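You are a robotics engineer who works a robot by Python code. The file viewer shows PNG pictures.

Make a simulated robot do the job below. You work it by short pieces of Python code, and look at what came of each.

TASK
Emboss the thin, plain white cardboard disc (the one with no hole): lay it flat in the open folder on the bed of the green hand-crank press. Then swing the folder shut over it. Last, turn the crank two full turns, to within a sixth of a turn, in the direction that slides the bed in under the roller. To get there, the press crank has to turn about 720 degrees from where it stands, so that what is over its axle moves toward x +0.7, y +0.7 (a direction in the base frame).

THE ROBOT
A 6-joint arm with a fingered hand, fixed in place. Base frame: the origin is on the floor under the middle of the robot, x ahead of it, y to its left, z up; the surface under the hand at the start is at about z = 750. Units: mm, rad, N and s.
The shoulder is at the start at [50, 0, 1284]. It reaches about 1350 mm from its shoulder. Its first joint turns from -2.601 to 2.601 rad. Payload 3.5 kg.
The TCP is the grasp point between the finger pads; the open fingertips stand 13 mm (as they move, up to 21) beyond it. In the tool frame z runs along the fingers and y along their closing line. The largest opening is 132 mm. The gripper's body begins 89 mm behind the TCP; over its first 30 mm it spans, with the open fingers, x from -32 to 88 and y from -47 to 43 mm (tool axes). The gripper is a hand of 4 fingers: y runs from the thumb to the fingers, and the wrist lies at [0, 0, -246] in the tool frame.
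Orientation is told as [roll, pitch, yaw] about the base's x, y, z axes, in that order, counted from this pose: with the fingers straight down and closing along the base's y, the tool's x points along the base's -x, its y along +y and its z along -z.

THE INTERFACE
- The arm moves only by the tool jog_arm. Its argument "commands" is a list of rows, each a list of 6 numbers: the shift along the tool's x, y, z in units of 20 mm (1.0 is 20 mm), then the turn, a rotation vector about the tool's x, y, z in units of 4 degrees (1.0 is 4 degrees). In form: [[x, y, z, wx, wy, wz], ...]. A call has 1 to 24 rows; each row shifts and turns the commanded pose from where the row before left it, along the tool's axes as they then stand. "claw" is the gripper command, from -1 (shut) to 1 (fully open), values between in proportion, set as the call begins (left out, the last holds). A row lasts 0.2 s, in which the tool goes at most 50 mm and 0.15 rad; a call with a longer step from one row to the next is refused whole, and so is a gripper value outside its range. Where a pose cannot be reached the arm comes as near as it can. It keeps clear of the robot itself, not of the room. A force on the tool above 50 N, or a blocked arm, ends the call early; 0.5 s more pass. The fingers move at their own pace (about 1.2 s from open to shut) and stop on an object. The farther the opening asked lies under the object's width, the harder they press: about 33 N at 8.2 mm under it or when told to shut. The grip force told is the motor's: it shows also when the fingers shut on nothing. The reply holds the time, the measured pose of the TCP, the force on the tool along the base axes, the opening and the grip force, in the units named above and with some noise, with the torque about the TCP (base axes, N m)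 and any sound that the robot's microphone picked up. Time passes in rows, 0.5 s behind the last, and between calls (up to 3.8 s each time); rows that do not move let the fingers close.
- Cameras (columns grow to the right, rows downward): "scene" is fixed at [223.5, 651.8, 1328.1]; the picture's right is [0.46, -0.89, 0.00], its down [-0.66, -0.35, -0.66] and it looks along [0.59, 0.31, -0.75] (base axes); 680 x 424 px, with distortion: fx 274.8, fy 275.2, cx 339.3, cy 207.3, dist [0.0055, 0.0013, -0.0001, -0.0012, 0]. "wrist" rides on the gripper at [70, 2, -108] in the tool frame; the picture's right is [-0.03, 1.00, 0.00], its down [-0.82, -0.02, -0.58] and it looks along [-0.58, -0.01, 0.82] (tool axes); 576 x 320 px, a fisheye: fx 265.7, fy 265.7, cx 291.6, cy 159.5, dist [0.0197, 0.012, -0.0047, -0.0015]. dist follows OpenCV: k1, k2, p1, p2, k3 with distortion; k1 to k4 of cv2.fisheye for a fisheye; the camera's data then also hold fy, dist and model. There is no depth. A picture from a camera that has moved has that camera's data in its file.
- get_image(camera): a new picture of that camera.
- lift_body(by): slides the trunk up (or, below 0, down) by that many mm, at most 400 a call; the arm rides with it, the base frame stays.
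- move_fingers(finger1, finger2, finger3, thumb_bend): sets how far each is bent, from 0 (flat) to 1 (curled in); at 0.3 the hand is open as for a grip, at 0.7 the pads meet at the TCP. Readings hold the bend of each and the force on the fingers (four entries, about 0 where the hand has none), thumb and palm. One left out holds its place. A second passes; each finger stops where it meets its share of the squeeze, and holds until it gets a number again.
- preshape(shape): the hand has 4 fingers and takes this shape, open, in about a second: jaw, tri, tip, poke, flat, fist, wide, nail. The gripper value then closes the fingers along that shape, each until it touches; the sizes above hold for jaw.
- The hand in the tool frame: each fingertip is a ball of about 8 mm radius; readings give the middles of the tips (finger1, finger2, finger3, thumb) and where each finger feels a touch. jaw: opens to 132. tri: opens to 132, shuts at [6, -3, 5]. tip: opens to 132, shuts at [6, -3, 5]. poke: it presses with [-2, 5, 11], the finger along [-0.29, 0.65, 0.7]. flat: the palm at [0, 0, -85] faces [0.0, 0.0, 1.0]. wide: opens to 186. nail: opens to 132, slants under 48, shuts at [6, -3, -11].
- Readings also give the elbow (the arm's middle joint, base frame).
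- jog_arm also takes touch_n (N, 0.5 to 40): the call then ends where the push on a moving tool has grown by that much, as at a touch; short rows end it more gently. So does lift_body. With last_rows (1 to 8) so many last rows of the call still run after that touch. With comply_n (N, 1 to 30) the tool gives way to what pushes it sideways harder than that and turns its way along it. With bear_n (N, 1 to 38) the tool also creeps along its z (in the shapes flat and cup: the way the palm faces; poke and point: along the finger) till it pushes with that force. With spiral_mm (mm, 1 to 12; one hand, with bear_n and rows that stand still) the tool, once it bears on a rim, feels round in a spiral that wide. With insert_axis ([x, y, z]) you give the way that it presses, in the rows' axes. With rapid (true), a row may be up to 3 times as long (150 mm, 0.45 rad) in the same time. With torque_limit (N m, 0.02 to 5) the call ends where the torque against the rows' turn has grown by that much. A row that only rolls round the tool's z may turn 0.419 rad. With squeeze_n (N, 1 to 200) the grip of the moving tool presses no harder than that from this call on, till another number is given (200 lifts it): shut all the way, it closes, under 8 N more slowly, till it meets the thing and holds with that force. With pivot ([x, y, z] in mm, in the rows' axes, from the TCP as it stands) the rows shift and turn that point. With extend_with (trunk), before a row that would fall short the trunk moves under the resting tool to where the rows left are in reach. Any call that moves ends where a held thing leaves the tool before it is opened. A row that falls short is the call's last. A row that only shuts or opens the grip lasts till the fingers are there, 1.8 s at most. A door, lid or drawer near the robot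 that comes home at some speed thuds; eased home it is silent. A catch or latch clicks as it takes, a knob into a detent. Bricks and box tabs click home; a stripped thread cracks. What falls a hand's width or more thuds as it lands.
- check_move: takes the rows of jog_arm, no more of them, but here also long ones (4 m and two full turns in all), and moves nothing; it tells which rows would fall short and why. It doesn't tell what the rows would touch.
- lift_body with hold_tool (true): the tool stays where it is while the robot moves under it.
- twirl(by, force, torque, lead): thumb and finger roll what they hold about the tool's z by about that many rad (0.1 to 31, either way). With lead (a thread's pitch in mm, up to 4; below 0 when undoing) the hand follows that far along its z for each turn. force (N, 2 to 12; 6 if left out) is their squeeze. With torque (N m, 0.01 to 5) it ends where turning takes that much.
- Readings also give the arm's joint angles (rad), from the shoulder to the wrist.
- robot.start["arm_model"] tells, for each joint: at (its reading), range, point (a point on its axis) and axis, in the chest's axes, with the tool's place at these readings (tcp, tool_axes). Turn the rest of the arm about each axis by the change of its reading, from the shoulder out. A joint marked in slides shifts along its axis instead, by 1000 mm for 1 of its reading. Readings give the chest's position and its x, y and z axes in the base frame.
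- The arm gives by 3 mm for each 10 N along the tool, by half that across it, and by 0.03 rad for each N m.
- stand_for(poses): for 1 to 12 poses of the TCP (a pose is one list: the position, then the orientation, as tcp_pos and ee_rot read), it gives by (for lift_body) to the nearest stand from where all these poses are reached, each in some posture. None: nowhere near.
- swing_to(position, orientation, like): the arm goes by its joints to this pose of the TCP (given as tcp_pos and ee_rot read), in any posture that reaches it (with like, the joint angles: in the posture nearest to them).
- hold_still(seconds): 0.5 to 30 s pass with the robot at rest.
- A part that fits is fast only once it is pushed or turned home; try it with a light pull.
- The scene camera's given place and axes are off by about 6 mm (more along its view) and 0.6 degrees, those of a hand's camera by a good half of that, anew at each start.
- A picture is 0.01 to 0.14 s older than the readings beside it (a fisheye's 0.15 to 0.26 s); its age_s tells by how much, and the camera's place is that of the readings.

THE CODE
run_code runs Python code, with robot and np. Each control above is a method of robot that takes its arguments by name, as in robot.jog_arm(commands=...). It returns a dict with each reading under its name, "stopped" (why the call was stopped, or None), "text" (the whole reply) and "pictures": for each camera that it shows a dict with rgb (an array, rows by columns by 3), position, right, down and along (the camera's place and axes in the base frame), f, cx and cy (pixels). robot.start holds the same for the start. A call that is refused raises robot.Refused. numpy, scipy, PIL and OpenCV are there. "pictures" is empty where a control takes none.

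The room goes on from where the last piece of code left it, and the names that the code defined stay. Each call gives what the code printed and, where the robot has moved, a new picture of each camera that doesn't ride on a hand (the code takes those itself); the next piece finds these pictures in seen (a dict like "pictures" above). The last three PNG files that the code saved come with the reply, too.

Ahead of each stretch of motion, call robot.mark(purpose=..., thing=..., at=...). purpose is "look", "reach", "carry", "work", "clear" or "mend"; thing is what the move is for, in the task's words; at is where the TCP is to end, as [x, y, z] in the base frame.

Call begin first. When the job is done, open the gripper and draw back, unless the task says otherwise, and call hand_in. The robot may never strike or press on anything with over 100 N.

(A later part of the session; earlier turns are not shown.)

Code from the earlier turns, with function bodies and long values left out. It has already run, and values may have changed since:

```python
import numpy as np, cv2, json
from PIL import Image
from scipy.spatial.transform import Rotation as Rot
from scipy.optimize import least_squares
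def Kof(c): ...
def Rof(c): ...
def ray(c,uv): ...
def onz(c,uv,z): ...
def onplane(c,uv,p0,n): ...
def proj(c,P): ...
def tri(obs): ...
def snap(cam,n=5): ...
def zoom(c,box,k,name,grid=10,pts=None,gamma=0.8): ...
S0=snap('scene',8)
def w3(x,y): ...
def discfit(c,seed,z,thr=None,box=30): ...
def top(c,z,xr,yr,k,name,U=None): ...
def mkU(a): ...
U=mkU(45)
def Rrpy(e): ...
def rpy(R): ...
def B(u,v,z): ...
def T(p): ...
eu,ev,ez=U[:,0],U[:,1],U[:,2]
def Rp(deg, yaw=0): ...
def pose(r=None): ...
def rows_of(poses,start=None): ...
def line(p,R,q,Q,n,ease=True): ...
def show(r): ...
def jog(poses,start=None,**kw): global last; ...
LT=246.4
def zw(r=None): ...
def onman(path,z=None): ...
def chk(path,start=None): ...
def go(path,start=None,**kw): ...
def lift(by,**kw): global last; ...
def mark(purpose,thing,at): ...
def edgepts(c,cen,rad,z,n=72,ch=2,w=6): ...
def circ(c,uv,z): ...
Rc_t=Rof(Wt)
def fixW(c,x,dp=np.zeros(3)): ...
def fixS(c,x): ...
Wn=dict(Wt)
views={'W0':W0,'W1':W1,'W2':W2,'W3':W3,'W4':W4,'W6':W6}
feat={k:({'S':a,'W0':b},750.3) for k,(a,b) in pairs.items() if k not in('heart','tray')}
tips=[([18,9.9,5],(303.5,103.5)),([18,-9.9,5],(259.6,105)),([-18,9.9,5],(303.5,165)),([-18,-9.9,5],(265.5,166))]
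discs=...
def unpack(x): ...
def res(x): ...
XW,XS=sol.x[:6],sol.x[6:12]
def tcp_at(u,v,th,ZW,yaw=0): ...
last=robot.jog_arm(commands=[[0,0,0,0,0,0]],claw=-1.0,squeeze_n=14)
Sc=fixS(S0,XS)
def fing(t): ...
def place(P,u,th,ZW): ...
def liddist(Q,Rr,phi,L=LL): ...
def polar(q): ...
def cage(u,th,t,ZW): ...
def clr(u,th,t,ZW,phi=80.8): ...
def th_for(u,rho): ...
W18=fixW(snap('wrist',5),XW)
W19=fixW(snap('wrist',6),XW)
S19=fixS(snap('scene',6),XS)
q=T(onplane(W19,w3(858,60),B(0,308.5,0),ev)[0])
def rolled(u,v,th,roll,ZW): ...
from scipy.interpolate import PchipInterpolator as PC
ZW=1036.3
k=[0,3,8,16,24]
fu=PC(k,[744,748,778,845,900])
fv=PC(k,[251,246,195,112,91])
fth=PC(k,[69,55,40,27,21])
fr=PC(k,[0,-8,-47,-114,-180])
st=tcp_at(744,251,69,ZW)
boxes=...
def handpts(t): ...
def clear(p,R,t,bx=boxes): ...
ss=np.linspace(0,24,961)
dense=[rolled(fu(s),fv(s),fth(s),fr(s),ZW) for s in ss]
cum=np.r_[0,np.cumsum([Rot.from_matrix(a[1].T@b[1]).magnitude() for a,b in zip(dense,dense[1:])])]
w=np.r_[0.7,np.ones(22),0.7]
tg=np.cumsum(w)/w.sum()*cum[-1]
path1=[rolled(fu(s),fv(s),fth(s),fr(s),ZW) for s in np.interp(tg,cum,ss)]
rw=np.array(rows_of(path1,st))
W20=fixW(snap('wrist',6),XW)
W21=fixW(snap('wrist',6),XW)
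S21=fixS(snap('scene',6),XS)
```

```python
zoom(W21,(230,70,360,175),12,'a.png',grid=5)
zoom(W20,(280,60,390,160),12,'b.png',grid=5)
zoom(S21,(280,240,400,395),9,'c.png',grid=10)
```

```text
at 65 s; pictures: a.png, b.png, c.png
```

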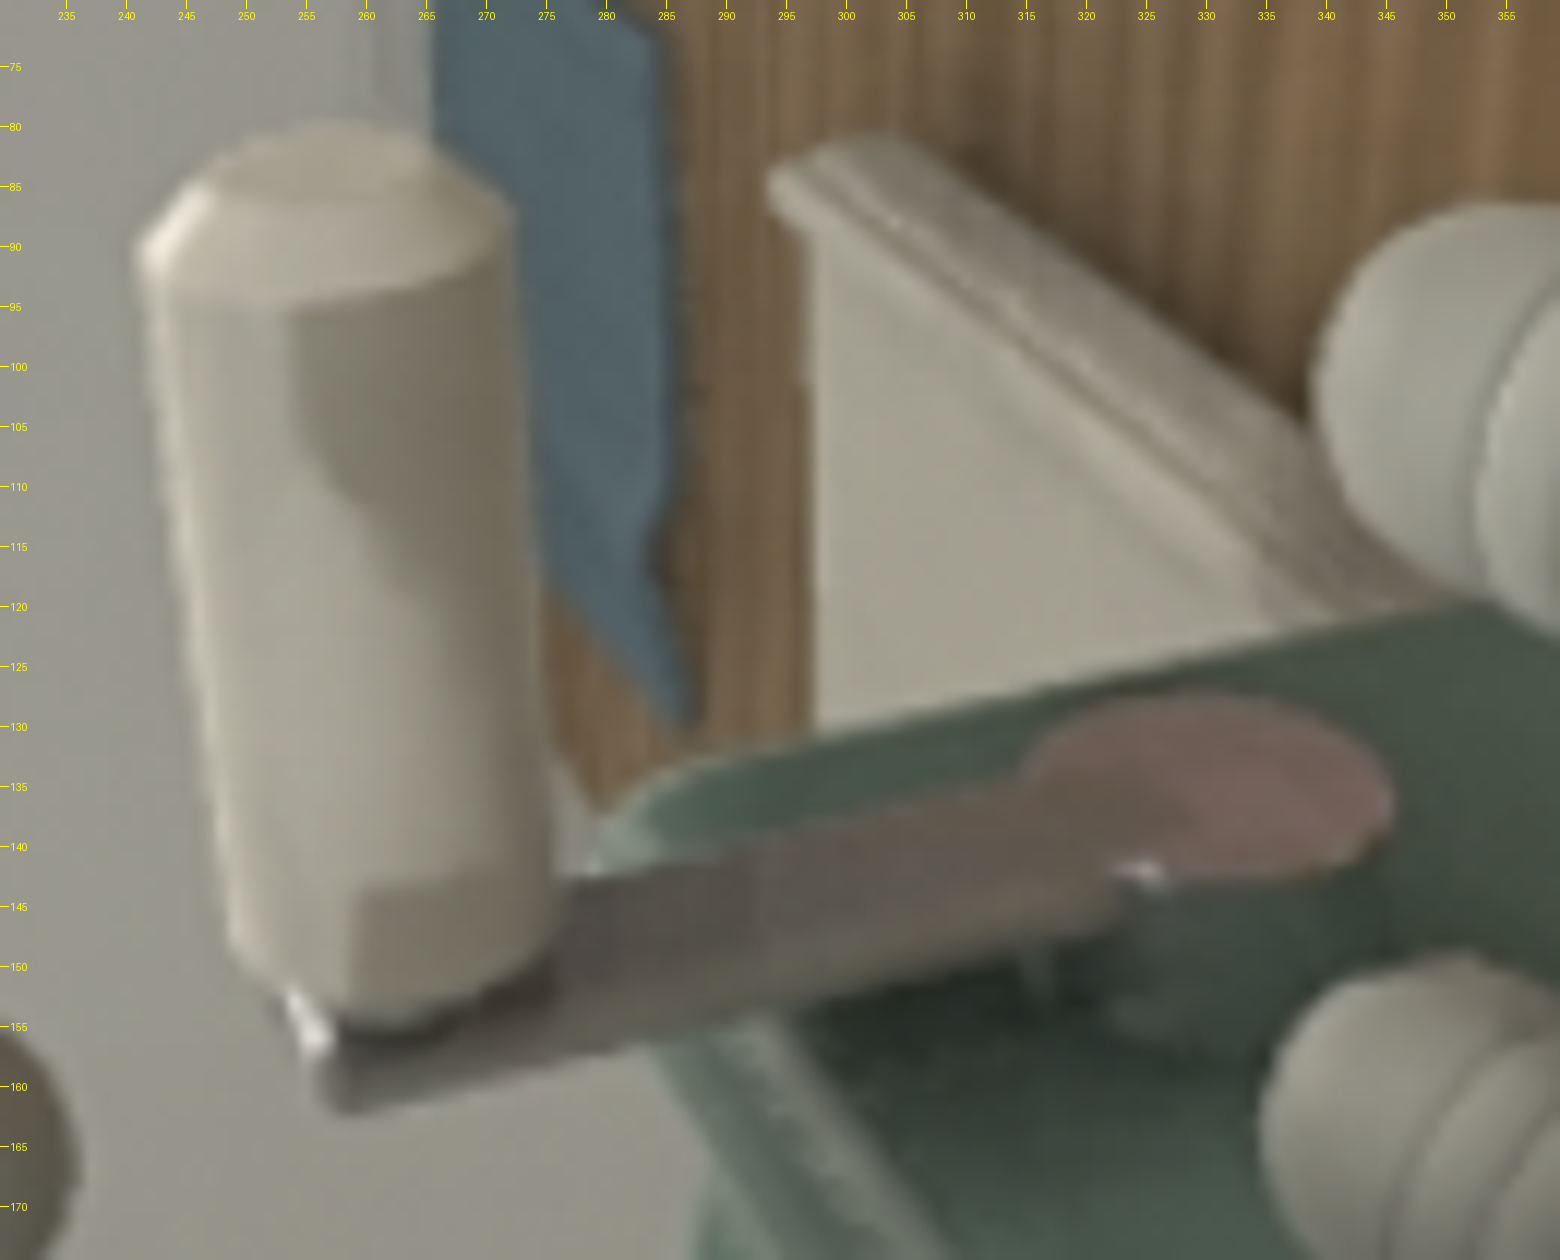

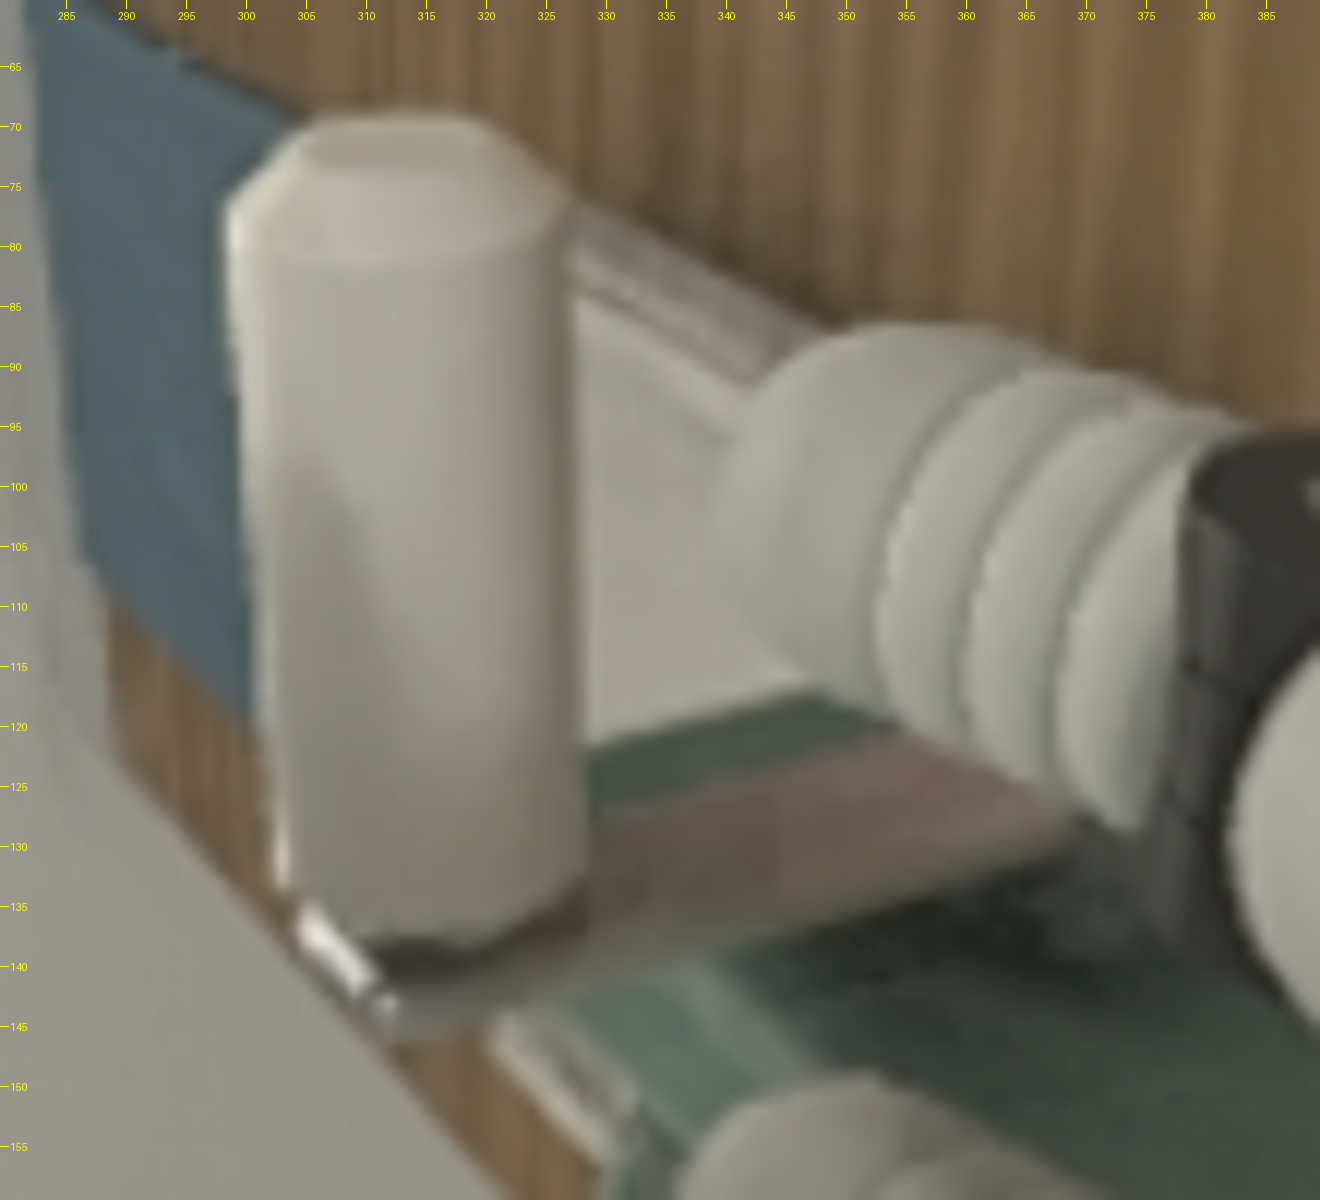

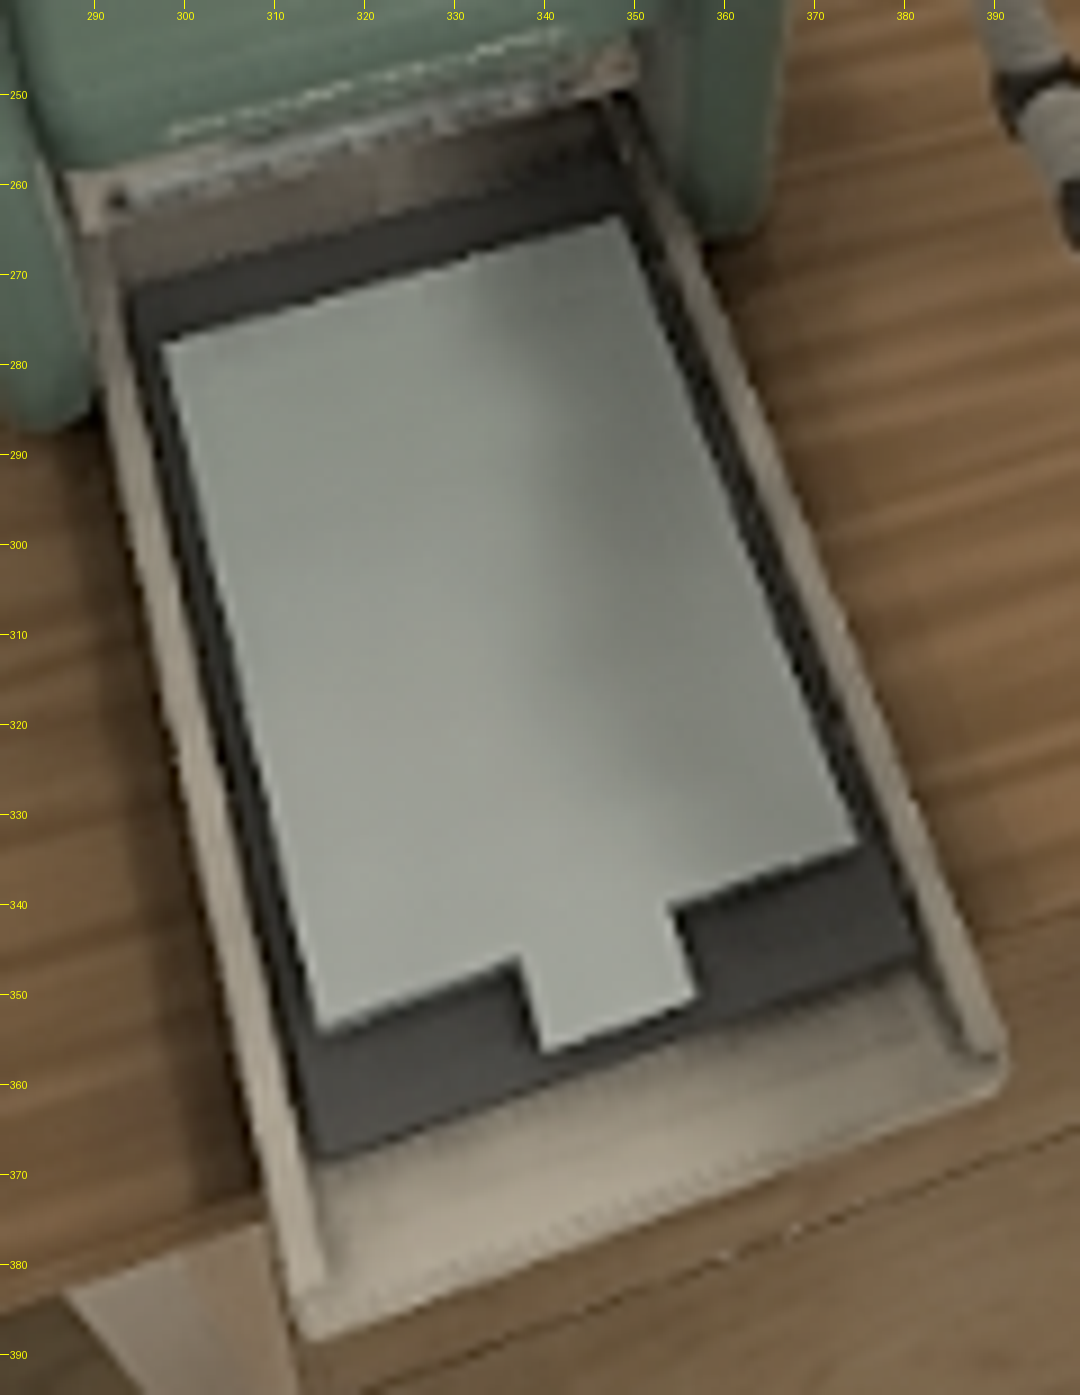

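```python
for k,o in {'end face':[(S19,(392,202.2)),(W21,(256.5,83.2)),(W20,(312,71.3))],'chamfer':[(S19,(390.7,202.5)),(W21,(256.7,88.7)),(W20,(312.7,77)),(W19,(503.7,275))],
 'inner':[(S19,(371,207.3)),(W19,(523.5,251)),(W18,w3(1477,705)),(W21,(262.3,148)),(W20,(315.3,132.5))],
 'hub':[(S19,(367.2,226.3)),(W21,(330,135))],'pink a':[(Sc,(353.2,195.7)),(W21,w3(984,143)),(W20,w3(1057,127))],'pink b':[(Sc,(370.8,229)),(W21,w3(1153,199)),(W20,w3(1234,174))]}.items():
    Xx,e=tri(o); print(k,T(Xx),np.array(e))
for v in (131,133,135,137): print('hub',v,T(onplane(W21,(330,135),B(0,v,0),ev)[0]),'handle inner',T(onplane(W21,(262.3,148),B(0,v-2,0),ev)[0]))
for v in (82,84,86): print('end',v,T(onplane(W21,(256.5,83.2),B(0,v,0),ev)[0]),T(onplane(W20,(312,71.3),B(0,v,0),ev)[0]))
d=np.linalg.norm(B(958,88,901)-W21['position']); print('dia',d*np.arccos(ray(W21,(241,90))[0]@ray(W21,(272.5,87.5))[0]))
print('hub outline',(onplane(W21,[(345.5,136),(329,127),(333,143),(316,132)],B(0,134,0),ev)@U))
print('lid',onz(S21,[(297.4,277.7),(348.4,263.4),(375,333.2),(314.8,354.3)],785)@U)
```

```text
end face [963.42  79.7  898.92] [3.1 0.9 3.6]
chamfer [961.05  83.16 900.73] [3.1 1.  3.  1.8]
inner [959.58 129.14 900.21] [1.6 1.9 0.8 1.5 2.7]
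hub [958.38 134.34 840.9 ] [2. 2.]
pink a [1142.99   99.48  745.65] [2.7 3.1 5. ]
pink b [1016.67   93.75  743.14] [3.6 4.  6.2]
hub 131 [956.09 131.   844.23] handle inner [956.73 129.   901.09]
hub 133 [959.07 133.   842.5 ] handle inner [959.77 131.   900.39]
hub 135 [962.04 135.   840.78] handle inner [962.82 133.   899.68]
hub 137 [965.02 137.   839.05] handle inner [965.86 135.   898.98]
end 82 [967.33  82.   898.24] [980.01  82.   893.65]
end 84 [973.1   84.   896.89] [986.08  84.   890.77]
end 86 [978.87  86.   895.55] [992.14  86.   887.88]
dia 21.252766833834468
hub outline [[953.96 134.   830.4 ]
 [973.25 134.   835.74]
 [948.45 134.   845.47]
 [969.8  134.   850.2 ]]
lid [[909.72 309.54 785.  ]
 [910.12 193.82 785.  ]
 [755.03 192.65 785.  ]
 [753.69 309.12 785.  ]]
at 65 s; pictures: none, as the robot has not moved
```

```python
def unfixW(c,x):
    M=Rof(c); Rtool=M@(Rot.from_rotvec(x[3:6]).as_matrix()@Rc_t).T
    d=dict(c); d['position']=c['position']-Rtool@x[:3]; d['right'],d['down'],d['along']=(Rtool@Rc_t).T; return d
XW0=XW.copy()
views2=dict(views)
for n in (10,14,15,16,17,18,19,20,21): views2['W%d'%n]=unfixW(globals()['W%d'%n],XW0)
F={k:(dict(o),z) for k,(o,z) in feat.items()}
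F['pink'][0].update(W21=w3(984,143),W20=w3(1057,127))
F['pinkb']=({'S':(370.8,229),'W21':w3(1153,199),'W20':w3(1234,174)},750.3)
F['heart'][0].update(W10=w3(903,120))
F['grid'][0].update(W10=w3(724,410))
F['white'][0].update(W17=w3(671,847))
F['whiteFL']=({'S':(409,248),'W14':w3(868,643),'W15':w3(937,703),'W16':w3(1008,654),'W17':w3(615,700),'W18':w3(1092,671),'W20':w3(1444,23),'W21':w3(1377,43)},750.3)
F['white'][0].update(W14=w3(870,799),W16=w3(985,807),W18=w3(1049,821))
F['whiteNL']=({'S':(429.7,288.2),'W14':w3(679,755),'W15':w3(739,832),'W16':w3(833,775),'W18':w3(897,765),'W19':w3(992,768)},750.3)
F['green4'][0].update(W17=w3(749,725))
F['bnl']=({'S':(315,354.5),'W14':w3(246,128),'W15':w3(239,154),'W16':w3(535,84),'W18':w3(650,72)},None)
F['bnr']=({'S':(375,334),'W17':w3(133,759),'W18':w3(729,582)},None)
F['ltl']=({'S':(290.5,249),'W14':w3(1448,90),'W17':w3(955,72)},None)
F['ltr']=({'S':(355.3,233),'W15':w3(1453,808),'W16':w3(1508,680),'W17':w3(938,675)},None)
F['ttr']=({'S':(332.5,233.4),'W14':w3(1415,574),'W15':w3(1648,725),'W16':w3(1662,586),'W17':w3(1038,557)},None)
F['ttl']=({'S':(314.3,238),'W14':w3(1485,408),'W17':w3(1059,386)},None)
F['trl']=({'S':(314.7,243),'W14':w3(1389,357),'W15':w3(1665,502),'W16':w3(1662,408),'W17':w3(953,353)},None)
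F['shut nr']=({'S':(375,333.2),'W19':w3(877,590),'W20':w3(1678,865)},None)
F['shut tab']=({'S':(353.5,340),'W19':w3(875,441),'W20':w3(1597,940)},None)
F['shut fl']=({'S':(297.4,277.7),'W19':w3(1409,78),'W18':w3(1253,47)},None)
F['endface']=({'S':(392,202.2),'W21':(256.5,83.2),'W20':(312,71.3)},None)
F['chamfer']=({'S':(390.7,202.5),'W21':(256.7,88.7),'W20':(312.7,77),'W19':(503.7,275)},None)
F['inner']=({'S':(371,207.3),'W19':(523.5,251),'W18':w3(1477,705),'W21':(262.3,148),'W20':(315.3,132.5)},None)
F['hub']=({'S':(367.2,226.3),'W21':(330,135)},None)
F['socket']=({'S':(312.3,77),'W17':w3(1232,226),'W20':w3(619,134),'W21':w3(568,130)},None); del F['socket']
fk=list(F); vk=list(views2); nv=len(vk)
def camv(k,x,d):
    c=fixW(views2[k],x[:6],d[:3]); M=Rot.from_rotvec(d[3:]).as_matrix()@Rof(c); c['right'],c['down'],c['along']=M.T; return c
def unpack(x):
    cams={'S':fixS(S0,x[6:12])}
    for i,k in enumerate(vk): cams[k]=camv(k,x,x[12+6*i:18+6*i])
    o=12+6*nv; return cams,x[o:o+3*len(fk)].reshape(-1,3),x[o+3*len(fk):]
def res(x,verb=False):
    cams,P,dd=unpack(x); r=[x[:3]/3.5,x[3:6]/.006,x[6:9]/6,x[9:12]/.01,(x[12:12+6*nv].reshape(-1,6)/[.9,.9,.9,.002,.002,.002]).ravel()]
    for k,p in zip(fk,P):
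        ob,z=F[k]
        if z: r.append([(p[2]-z)/(1 if z>751 else .4)])
        for c,uv in ob.items():
            e=proj(cams[c],p)[0]-uv; r.append(e/(.4 if c=='S' else .6))
            if verb and np.linalg.norm(e)>1.3: print(k,c,e)
    c=fixW(Wn,x[:6])
    for p,uv in tips: r.append((proj(c,p)[0]-uv)/1.)
    for i,d in enumerate(discs):
        for c,uv in d.items(): r.append((np.linalg.norm(onz(cams[c],uv,751)[:,:2]-dd[2*i:2*i+2],axis=1)-dd[4])/.8)
    return np.concatenate(r)
x0=np.r_[XW0,XS,np.zeros(6*nv)]
c0={'S':fixS(S0,XS),**{k:fixW(views2[k],XW0) for k in vk}}
P0=[onz(c0[list(o)[0]],list(o.values())[0],z)[0] if z else tri([(c0[c],uv) for c,uv in o.items()])[0] for o,z in F.values()]
x0=np.r_[x0,np.concatenate(P0),802,481,800,479,38]
sol=least_squares(res,x0,loss='soft_l1',x_scale='jac',max_nfev=25)
x=sol.x; cams,P,dd=unpack(x); res(x,True)
print(x[:3],np.degrees(x[3:6]),x[6:9],np.degrees(x[9:12]),np.sqrt(np.mean(sol.fun**2)))
for i,k in enumerate(vk): print(k,T(x[12+6*i:15+6*i]),np.degrees(T(x[15+6*i:18+6*i])))
for k,p in zip(fk,P): print(k,T(p))
```

```text
green4 W17 [ -5.99 -31.82]
pink W20 [-2.28 -0.34]
whiteFL W20 [2.21 2.12]
shut tab W20 [-2.15 -0.18]
[-1.33  3.75 -3.08] [-0.28 -0.33  0.11] [2.2  0.61 0.89] [0.  0.3 0.1] 2.819129063621826
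W0 [-0.01 -0.18 -0.47] [-0.03  0.01  0.05]
W1 [-0.02 -0.2  -0.24] [-0.02  0.    0.01]
W2 [ 0.28  0.16 -0.33] [-0.02  0.05  0.04]
W3 [-1.99 -1.44  1.59] [-0.   -0.01 -0.02]
W4 [0.39 0.2  0.56] [-0.01 -0.03  0.01]
W6 [2.38 0.81 1.72] [ 0.01 -0.13 -0.  ]
W10 [-1.05 -0.78 -1.36] [ 0.01  0.12 -0.07]
W14 [-0.84 -0.86  1.54] [-0.05 -0.08 -0.03]
W15 [-0.32  0.77 -0.86] [-0.05  0.11 -0.04]
W16 [ 0.81 -0.52 -0.05] [-0.08  0.02  0.  ]
W17 [-0.18 -0.82  1.01] [ 0.11 -0.09  0.04]
W18 [-0.3  -0.22  0.76] [-0.08 -0.04  0.04]
W19 [ 0.79  0.68 -0.64] [ 0.03 -0.    0.05]
W20 [ 1.33  3.41 -0.37] [ 1.85  1.23 -0.47]
W21 [-0.37  0.24  0.42] [-0.05  0.02  0.03]
green1 [1139.57  -10.22  750.29]
green2 [1135.4   -98.19  750.32]
green3 [1009.39  -91.83  750.31]
green4 [1013.43   -3.05  750.48]
pink [1135.55  101.86  750.23]
pink2 [1139.76   12.24  750.33]
white [ 922.   -112.73  750.16]
heart [ 993.77 -235.75  752.38]
grid [ 835.3  -322.4   754.52]
tape1 [1080.13 -151.79  750.07]
tape2 [1077.21 -163.52  750.09]
pinkb [1008.97   96.28  750.28]
whiteFL [925.93  27.57 750.08]
whiteNL [817.9   31.81 750.2 ]
bnl [757.08 306.81 777.26]
bnr [756.86 189.78 778.34]
ltl [886.59 306.83 934.38]
ltr [885.78 191.34 933.98]
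ttr [883.48 233.34 952.27]
ttl [884.22 264.98 952.09]
trl [885.75 265.61 935.  ]
shut nr [756.78 189.14 782.91]
shut tab [757.03 231.82 783.92]
shut fl [912.92 307.77 781.78]
endface [961.44  80.96 899.85]
chamfer [959.91  84.53 900.54]
inner [957.8  130.03 900.73]
hub [958.06 133.48 842.99]
at 65 s; pictures: none, as the robot has not moved
```

```python
del F['green4'][0]['W17']
sig=np.tile([.9,.9,.9,.002,.002,.002],(nv,1)); sig[vk.index('W20')]=[4,4,4,.05,.05,.05]
def res(x,verb=False):
    cams,P,dd=unpack(x); r=[x[:3]/3.5,x[3:6]/.006,x[6:9]/6,x[9:12]/.01,(x[12:12+6*nv].reshape(-1,6)/sig).ravel()]
    for k,p in zip(fk,P):
        ob,z=F[k]
        if z: r.append([(p[2]-z)/(1 if z>751 else .4)])
        for c,uv in ob.items():
            e=proj(cams[c],p)[0]-uv; r.append(e/(.4 if c=='S' else .6))
            if verb and np.linalg.norm(e)>1.1: print(k,c,e)
    c=fixW(Wn,x[:6])
    for p,uv in tips: r.append((proj(c,p)[0]-uv)/1.)
    for i,d in enumerate(discs):
        for c,uv in d.items(): r.append((np.linalg.norm(onz(cams[c],uv,751)[:,:2]-dd[2*i:2*i+2],axis=1)-dd[4])/.8)
    return np.concatenate(r)
sol=least_squares(res,x,loss='soft_l1',x_scale='jac',max_nfev=20)
x=sol.x; cams,P,dd=unpack(x); res(x,True); XW,XS=x[:6].copy(),x[6:12].copy()
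print(x[:3],np.degrees(x[3:6]),x[6:9],np.degrees(x[9:12]),np.sqrt(np.mean(sol.fun**2)))
for k in ('W20','W21'):
    i=vk.index(k); print(k,T(x[12+6*i:15+6*i]),np.degrees(T(x[15+6*i:18+6*i])))
for k,p in list(zip(fk,P))[-16:]: print(k,T(p))
c=cams['W21']; Sc=cams['S']
for v in (132,133,134,135): print('hub',v,T(onplane(c,(330,135),B(0,v,0),ev)[0]))
print('arm edges',(onplane(c,[(280,142.7),(313,135),(280,152.3),(315,144.3)],B(0,133.5,0),ev)@U))
```

```text
heart W6 [0.99 0.5 ]
[-0.82  3.77 -3.35] [-0.25 -0.4   0.05] [1.09 1.16 0.74] [-0.01  0.24  0.08] 0.5957671416625306
W20 [-4.97  3.9  -2.92] [ 3.04  0.33 -1.54]
W21 [-0.44  0.77  0.16] [0.03 0.01 0.01]
whiteFL [925.36  28.26 750.24]
whiteNL [817.84  32.06 750.27]
bnl [756.82 307.33 777.56]
bnr [756.62 190.48 778.81]
ltl [886.38 307.51 934.31]
ltr [885.56 192.06 934.07]
ttr [883.27 234.08 952.29]
ttl [884.01 265.71 952.07]
trl [885.54 266.3  934.98]
shut nr [756.36 191.52 785.35]
shut tab [756.5  233.57 786.23]
shut fl [912.68 308.25 781.88]
endface [961.41  81.19 899.54]
chamfer [960.01  84.86 900.2 ]
inner [957.81 130.77 900.93]
hub [958.03 134.05 842.77]
hub 132 [955.35 132.   844.6 ]
hub 133 [956.83 133.   843.75]
hub 134 [958.31 134.   842.89]
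hub 135 [959.8  135.   842.03]
arm edges [[963.02 133.5  885.  ]
 [963.2  133.5  856.18]
 [950.25 133.5  889.49]
 [949.67 133.5  860.86]]
at 65 s; pictures: none, as the robot has not moved
```

```python
Rt21=Rof(c)@(Rot.from_rotvec(XW[3:6]).as_matrix()@Rc_t).T
p21=c['position']-Rt21@(np.array([70,2,-108])+XW[:3]); print('tcp by camera',T(p21),np.degrees(np.arcsin(-Rt21[2,2])))
ZW=992.3; CU,CZ,CR,GV=958.2,842.8,57.9,88.5
def gpose(gu,gz,v=None,ZW_=None):
    z=ZW if ZW_ is None else ZW_
    th=np.degrees(np.arcsin((z-gz)/(LT+5)))
    return rolled(gu-5*np.cos(np.radians(th)),GV if v is None else v,th,-180,z)
def crank(psi): return gpose(CU+CR*np.sin(np.radians(psi)),CZ+CR*np.cos(np.radians(psi)))
st=rolled(900,91,21,-180,ZW)
print(chk([crank(a) for a in range(0,346,15)],st))
bx=[((709,1200),(175,327),(750,786)),((912,1005),(146,360),(750,882)),((945,971),(132,150),(830,856)),((741,1500),(-900,400),(700,751))]
for a in range(0,360,30): print(a,T(crank(a)[0]).round(),clear(*crank(a),18,bx))
goal=crank(0)
go(onman(line(*st,*goal,6),ZW),start=st)
W22=fixW(snap('wrist',5),XW)
Wc=fixW(Wn,XW)
pts=np.r_[proj(Wc,[[x,y,5] for x in (7,3.5,-18,-42) for y in (-10.6,0,10.6)])]
zoom(W22,(200,70,380,230),8,'a.png',pts=pts)
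```

```text
tcp by camera [899.19  91.58 903.7 ] 21.193640710687212
every row is in reach
0 [954.  89. 903.] [102.  29.  24. 114.]
30 [983.  88. 895.] [ 97.  28.  18. 107.]
60 [1004.   89.  874.] [83. 26. 14. 88.]
90 [1012.   89.  846.] [69. 21. 14. 64.]
120 [1005.   88.  817.] [60. 21. 15. 40.]
150 [984.  88. 797.] [58. 22. 17. 22.]
180 [955.  88. 789.] [58. 21. 14. 15.]
210 [926.  88. 797.] [58. 28. 14. 22.]
240 [905.  88. 817.] [60. 28. 25. 40.]
270 [896.  88. 846.] [69. 30. 34. 64.]
300 [904.  88. 874.] [83. 32. 41. 88.]
330 [925.  88. 895.] [ 97.  30.  32. 107.]
stop None | uvz [953.96  89.45 903.  ] | z [ 0.93  0.   -0.36] y [-0.36  0.   -0.93] | F [ 0.85  0.   -0.3 ] tq [-0.02 -0.02  0.  ] open 55.5 gf 0.0 ff [0.0, 0.0, 0.0, 0.0, 0.1, 0.0] t 66.2
    ["joints allow a turn about the tool's z of: [5.585, -0.349]"]
at 66 s; pictures: scene, a.png
```

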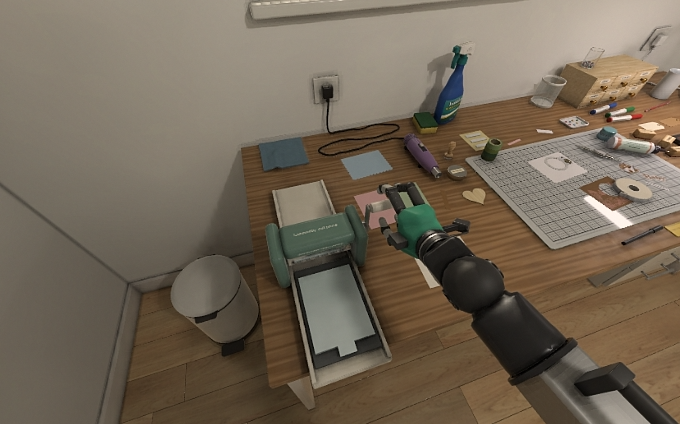

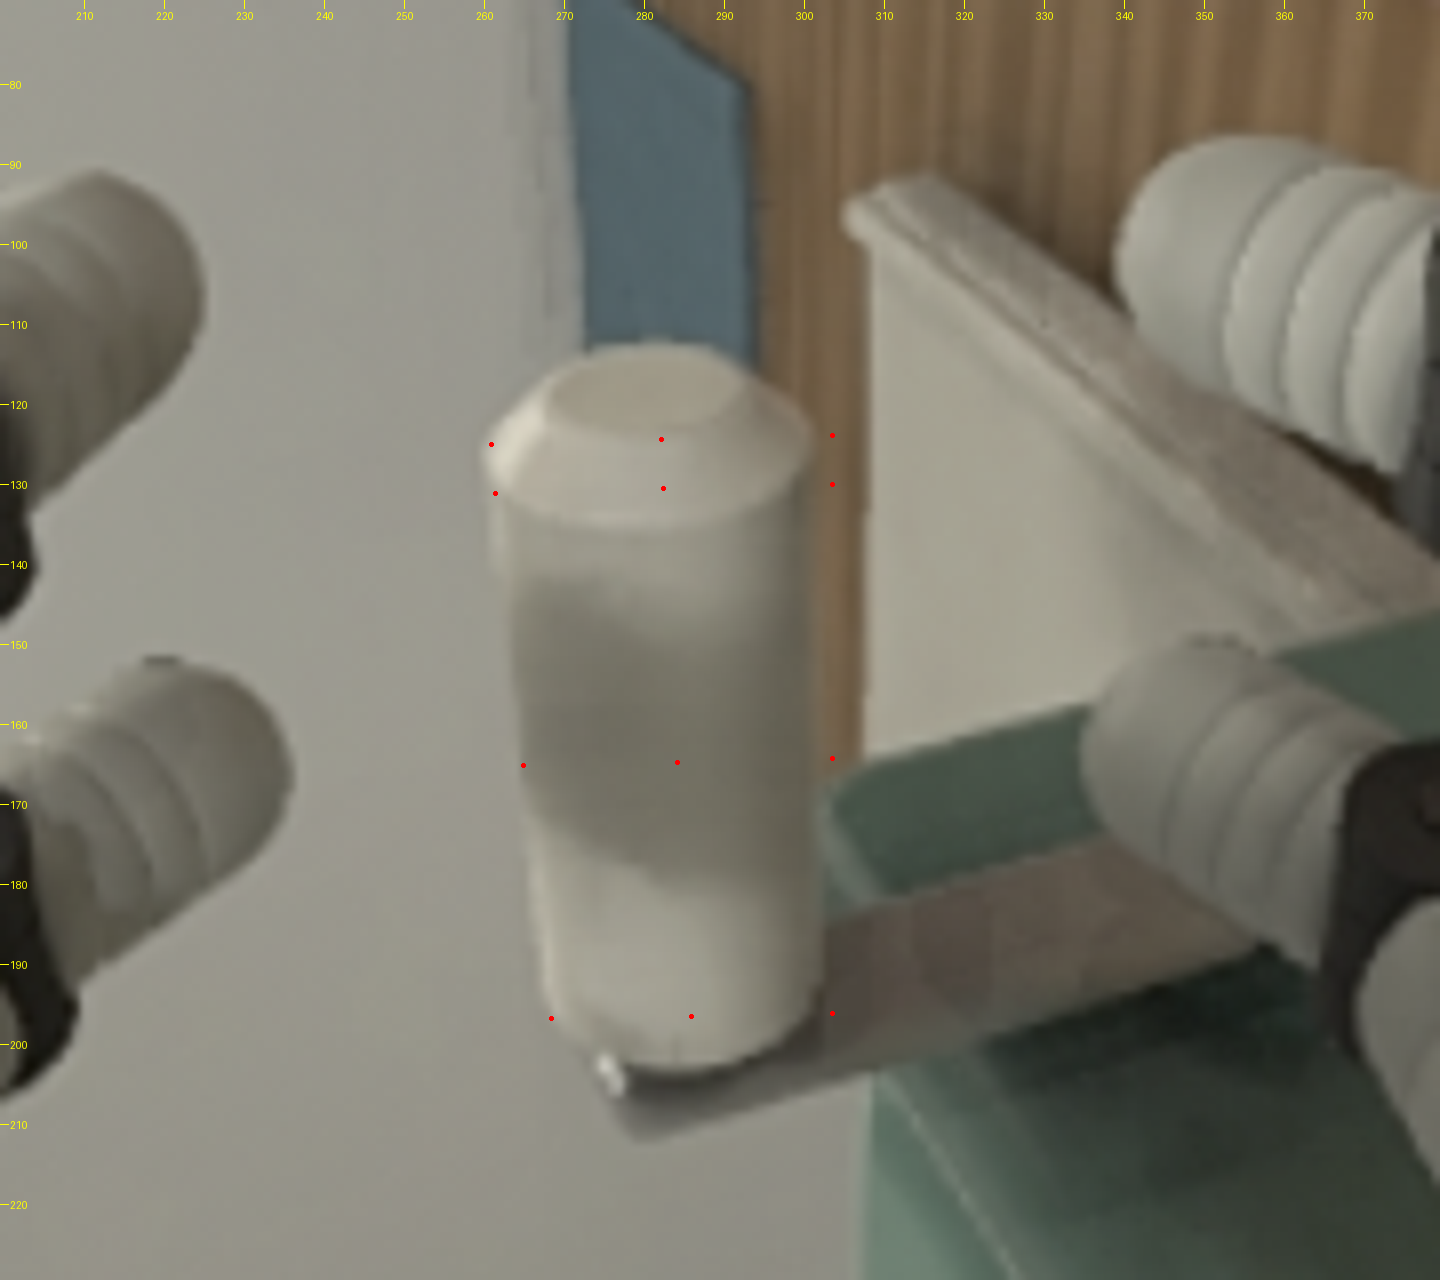

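```python
W23=fixW(snap('wrist',5),XW)
print(T(W22['position']),T(W23['position']),W22['age_s'],W23['age_s'], np.abs(W22['rgb'].astype(int)-W23['rgb']).mean())
zoom(W23,(240,100,340,220),11,'a.png',pts=pts,grid=5)
for k,o in {'end face':[(Sc,(392,202.2)),(c,(256.5,83.2)),(W23,(280.5,118.3))],'chamfer':[(Sc,(390.7,202.5)),(c,(256.7,88.7)),(W23,(280.5,125))],'inner':[(Sc,(371,207.3)),(c,(262.3,148)),(W23,(284.7,194))]}.items():
    Xx,e=tri(o); print(k,T(Xx),np.array(e)); Xx,e=tri(o[1:]); print('  wrist only',T(Xx),np.array(e))
for cam,a,b in ((c,(241,90),(272.5,87.5)),(W23,(260,126),(300.8,124))):
    d=np.linalg.norm(B(959,85,900.5)-cam['position']); print('dia',d,d*np.arccos(ray(cam,a)[0]@ray(cam,b)[0]))
```

```text
[847.79  19.16 937.4 ] [847.79  19.16 937.4 ] 0.239 0.239 2.111800130208333
end face [961.89  80.86 899.46] [1.1 0.5 1.4]
  wrist only [972.6   85.12 896.97] [0. 0.]
chamfer [961.31  84.36 899.93] [0.8 0.7 1.4]
  wrist only [972.93  89.46 897.1 ] [0. 0.]
inner [959.35 130.35 900.99] [0.4 1.5 1.3]
  wrist only [970.32 139.34 897.98] [0. 0.]
dia 181.24623253788573 21.232414866994613
dia 134.4018308826171 20.592100967166747
at 66 s; pictures: a.png
```

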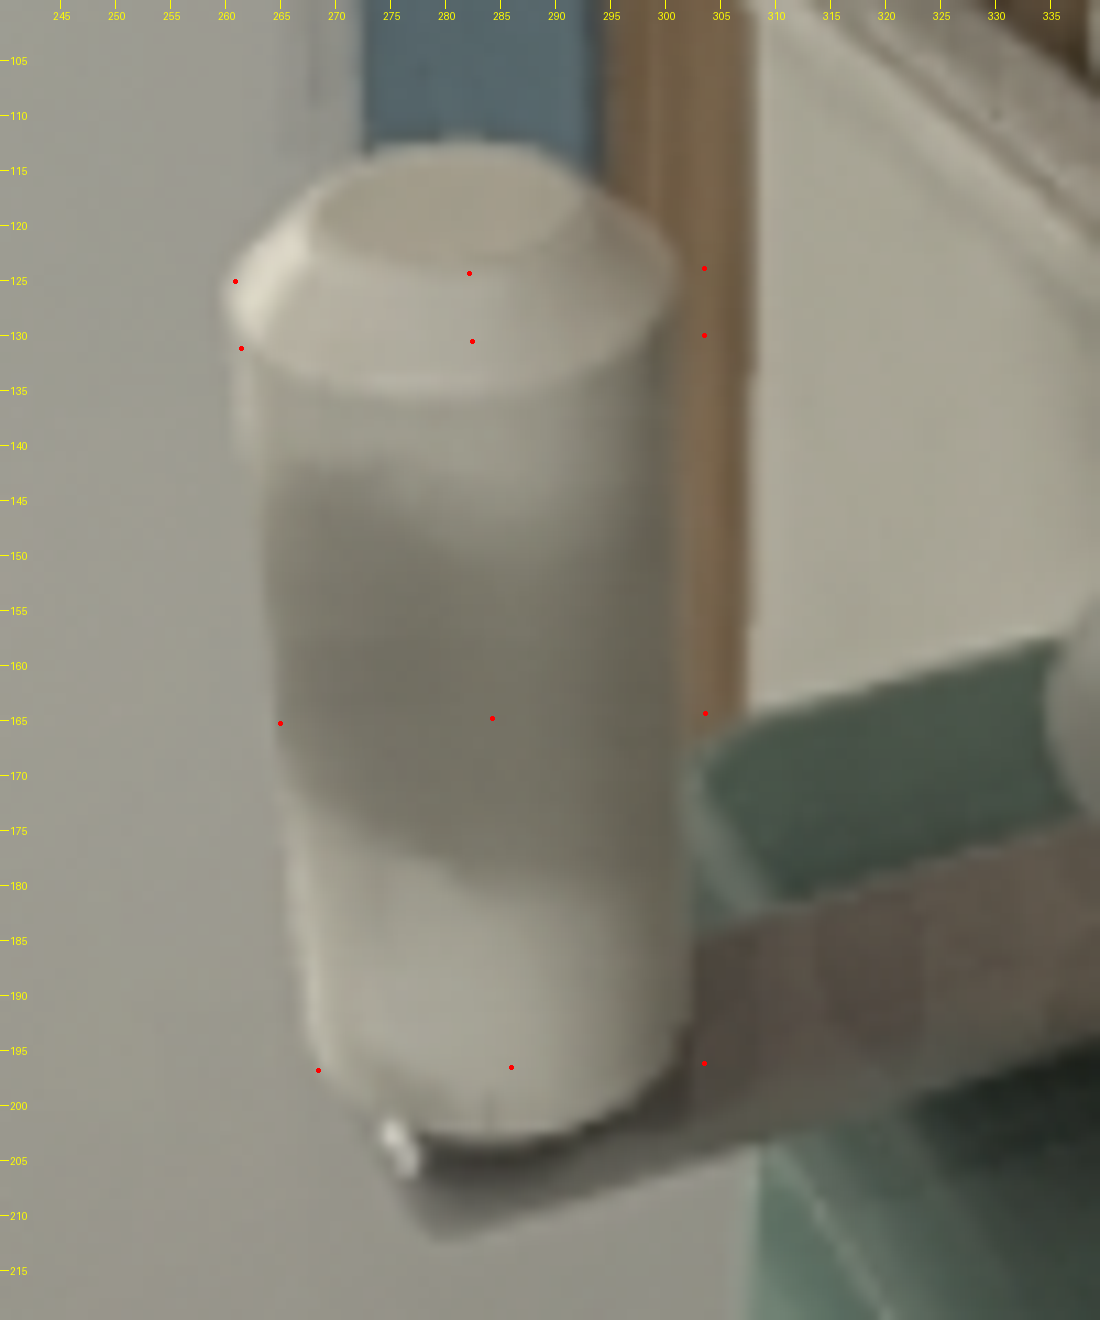

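```python
st=crank(0)
CU,CZ,CR=959.4,842.5,58.1
go([crank(0)]*3,start=st,claw=-1+2*10/132)
print(last['fingertips'])
W24=fixW(snap('wrist',3),XW)
zoom(W24,(200,70,380,230),8,'a.png',pts=pts)
```

```text
stop None | uvz [955.37  88.88 902.4 ] | z [ 0.93  0.   -0.36] y [-0.36  0.   -0.93] | F [ 0.14  0.99 -0.2 ] tq [-0.01  0.04  0.03] open 13.4 gf 15.4 ff [0.1, 0.8, 1.5, 0.0, 0.0, 0.0] t 67.3
    ['mean force: [-0.13, -0.28, -0.43]', 'touch: [-, [-18.2, 10.7, 6.2], [-18.2, -9.9, 4.5], -]', "joints allow a turn about the tool's z of: [5.585, -0.349]"]
[[18.1, 15.0, 4.5], [-18.3, 18.0, 6.0], [-17.5, -16.7, 5.9], [17.7, -12.6, 5.1]]
at 67 s; pictures: scene, a.png
```

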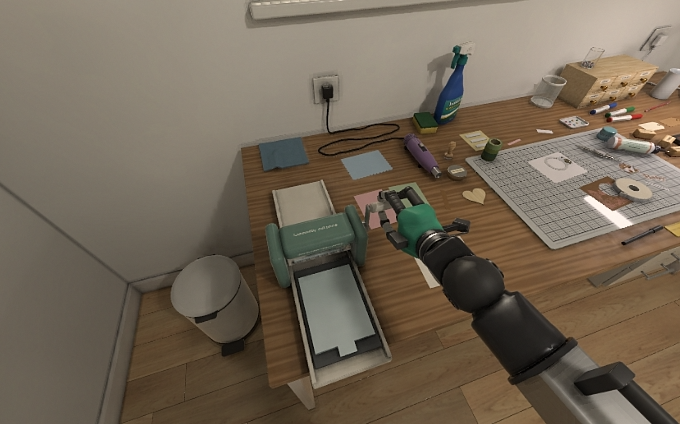

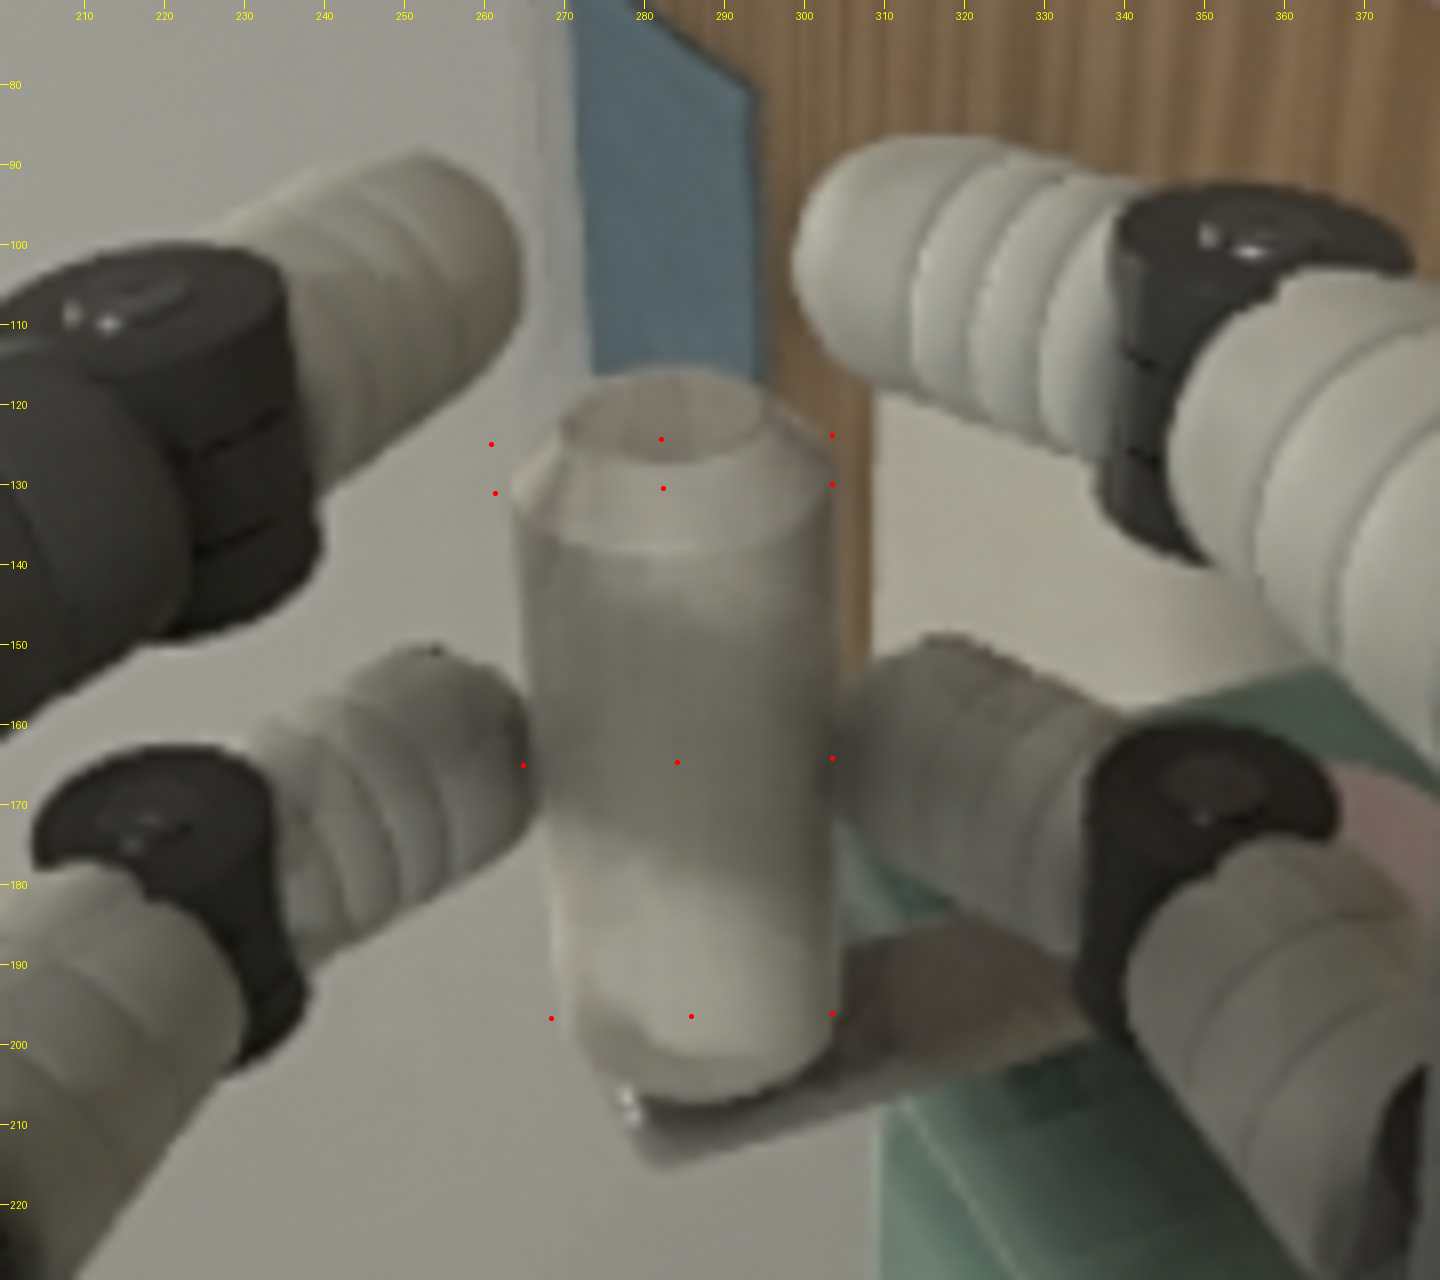

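```python
last=robot.jog_arm(commands=[[0,0,0,0,0,0]],claw=-1.0); show(last); print(last['fingertips'])
W25=fixW(snap('wrist',3),XW)
zoom(W25,(200,70,380,230),8,'a.png',pts=pts)
```

```text
stop None | uvz [954.59  89.1  901.4 ] | z [ 0.93 -0.   -0.36] y [-0.36  0.   -0.93] | F [ 3.32  0.21 -0.4 ] tq [-0.    0.01 -0.02] open 13.0 gf 33.2 ff [0.1, 28.4, 28.9, 0.1, 0.0, 0.0] t 72.4
    ['mean force: [1.46, 1.63, -0.45]', 'touch: [-, [-18.3, 11.1, 5.3], [-18.5, -10.4, 4.0], -]', "joints allow a turn about the tool's z of: [5.585, -0.349]"]
[[17.8, 3.9, 0.4], [-18.2, 15.2, 4.7], [-18.8, -15.7, 4.7], [17.9, -5.5, 0.7]]
at 74 s; pictures: scene, a.png
```

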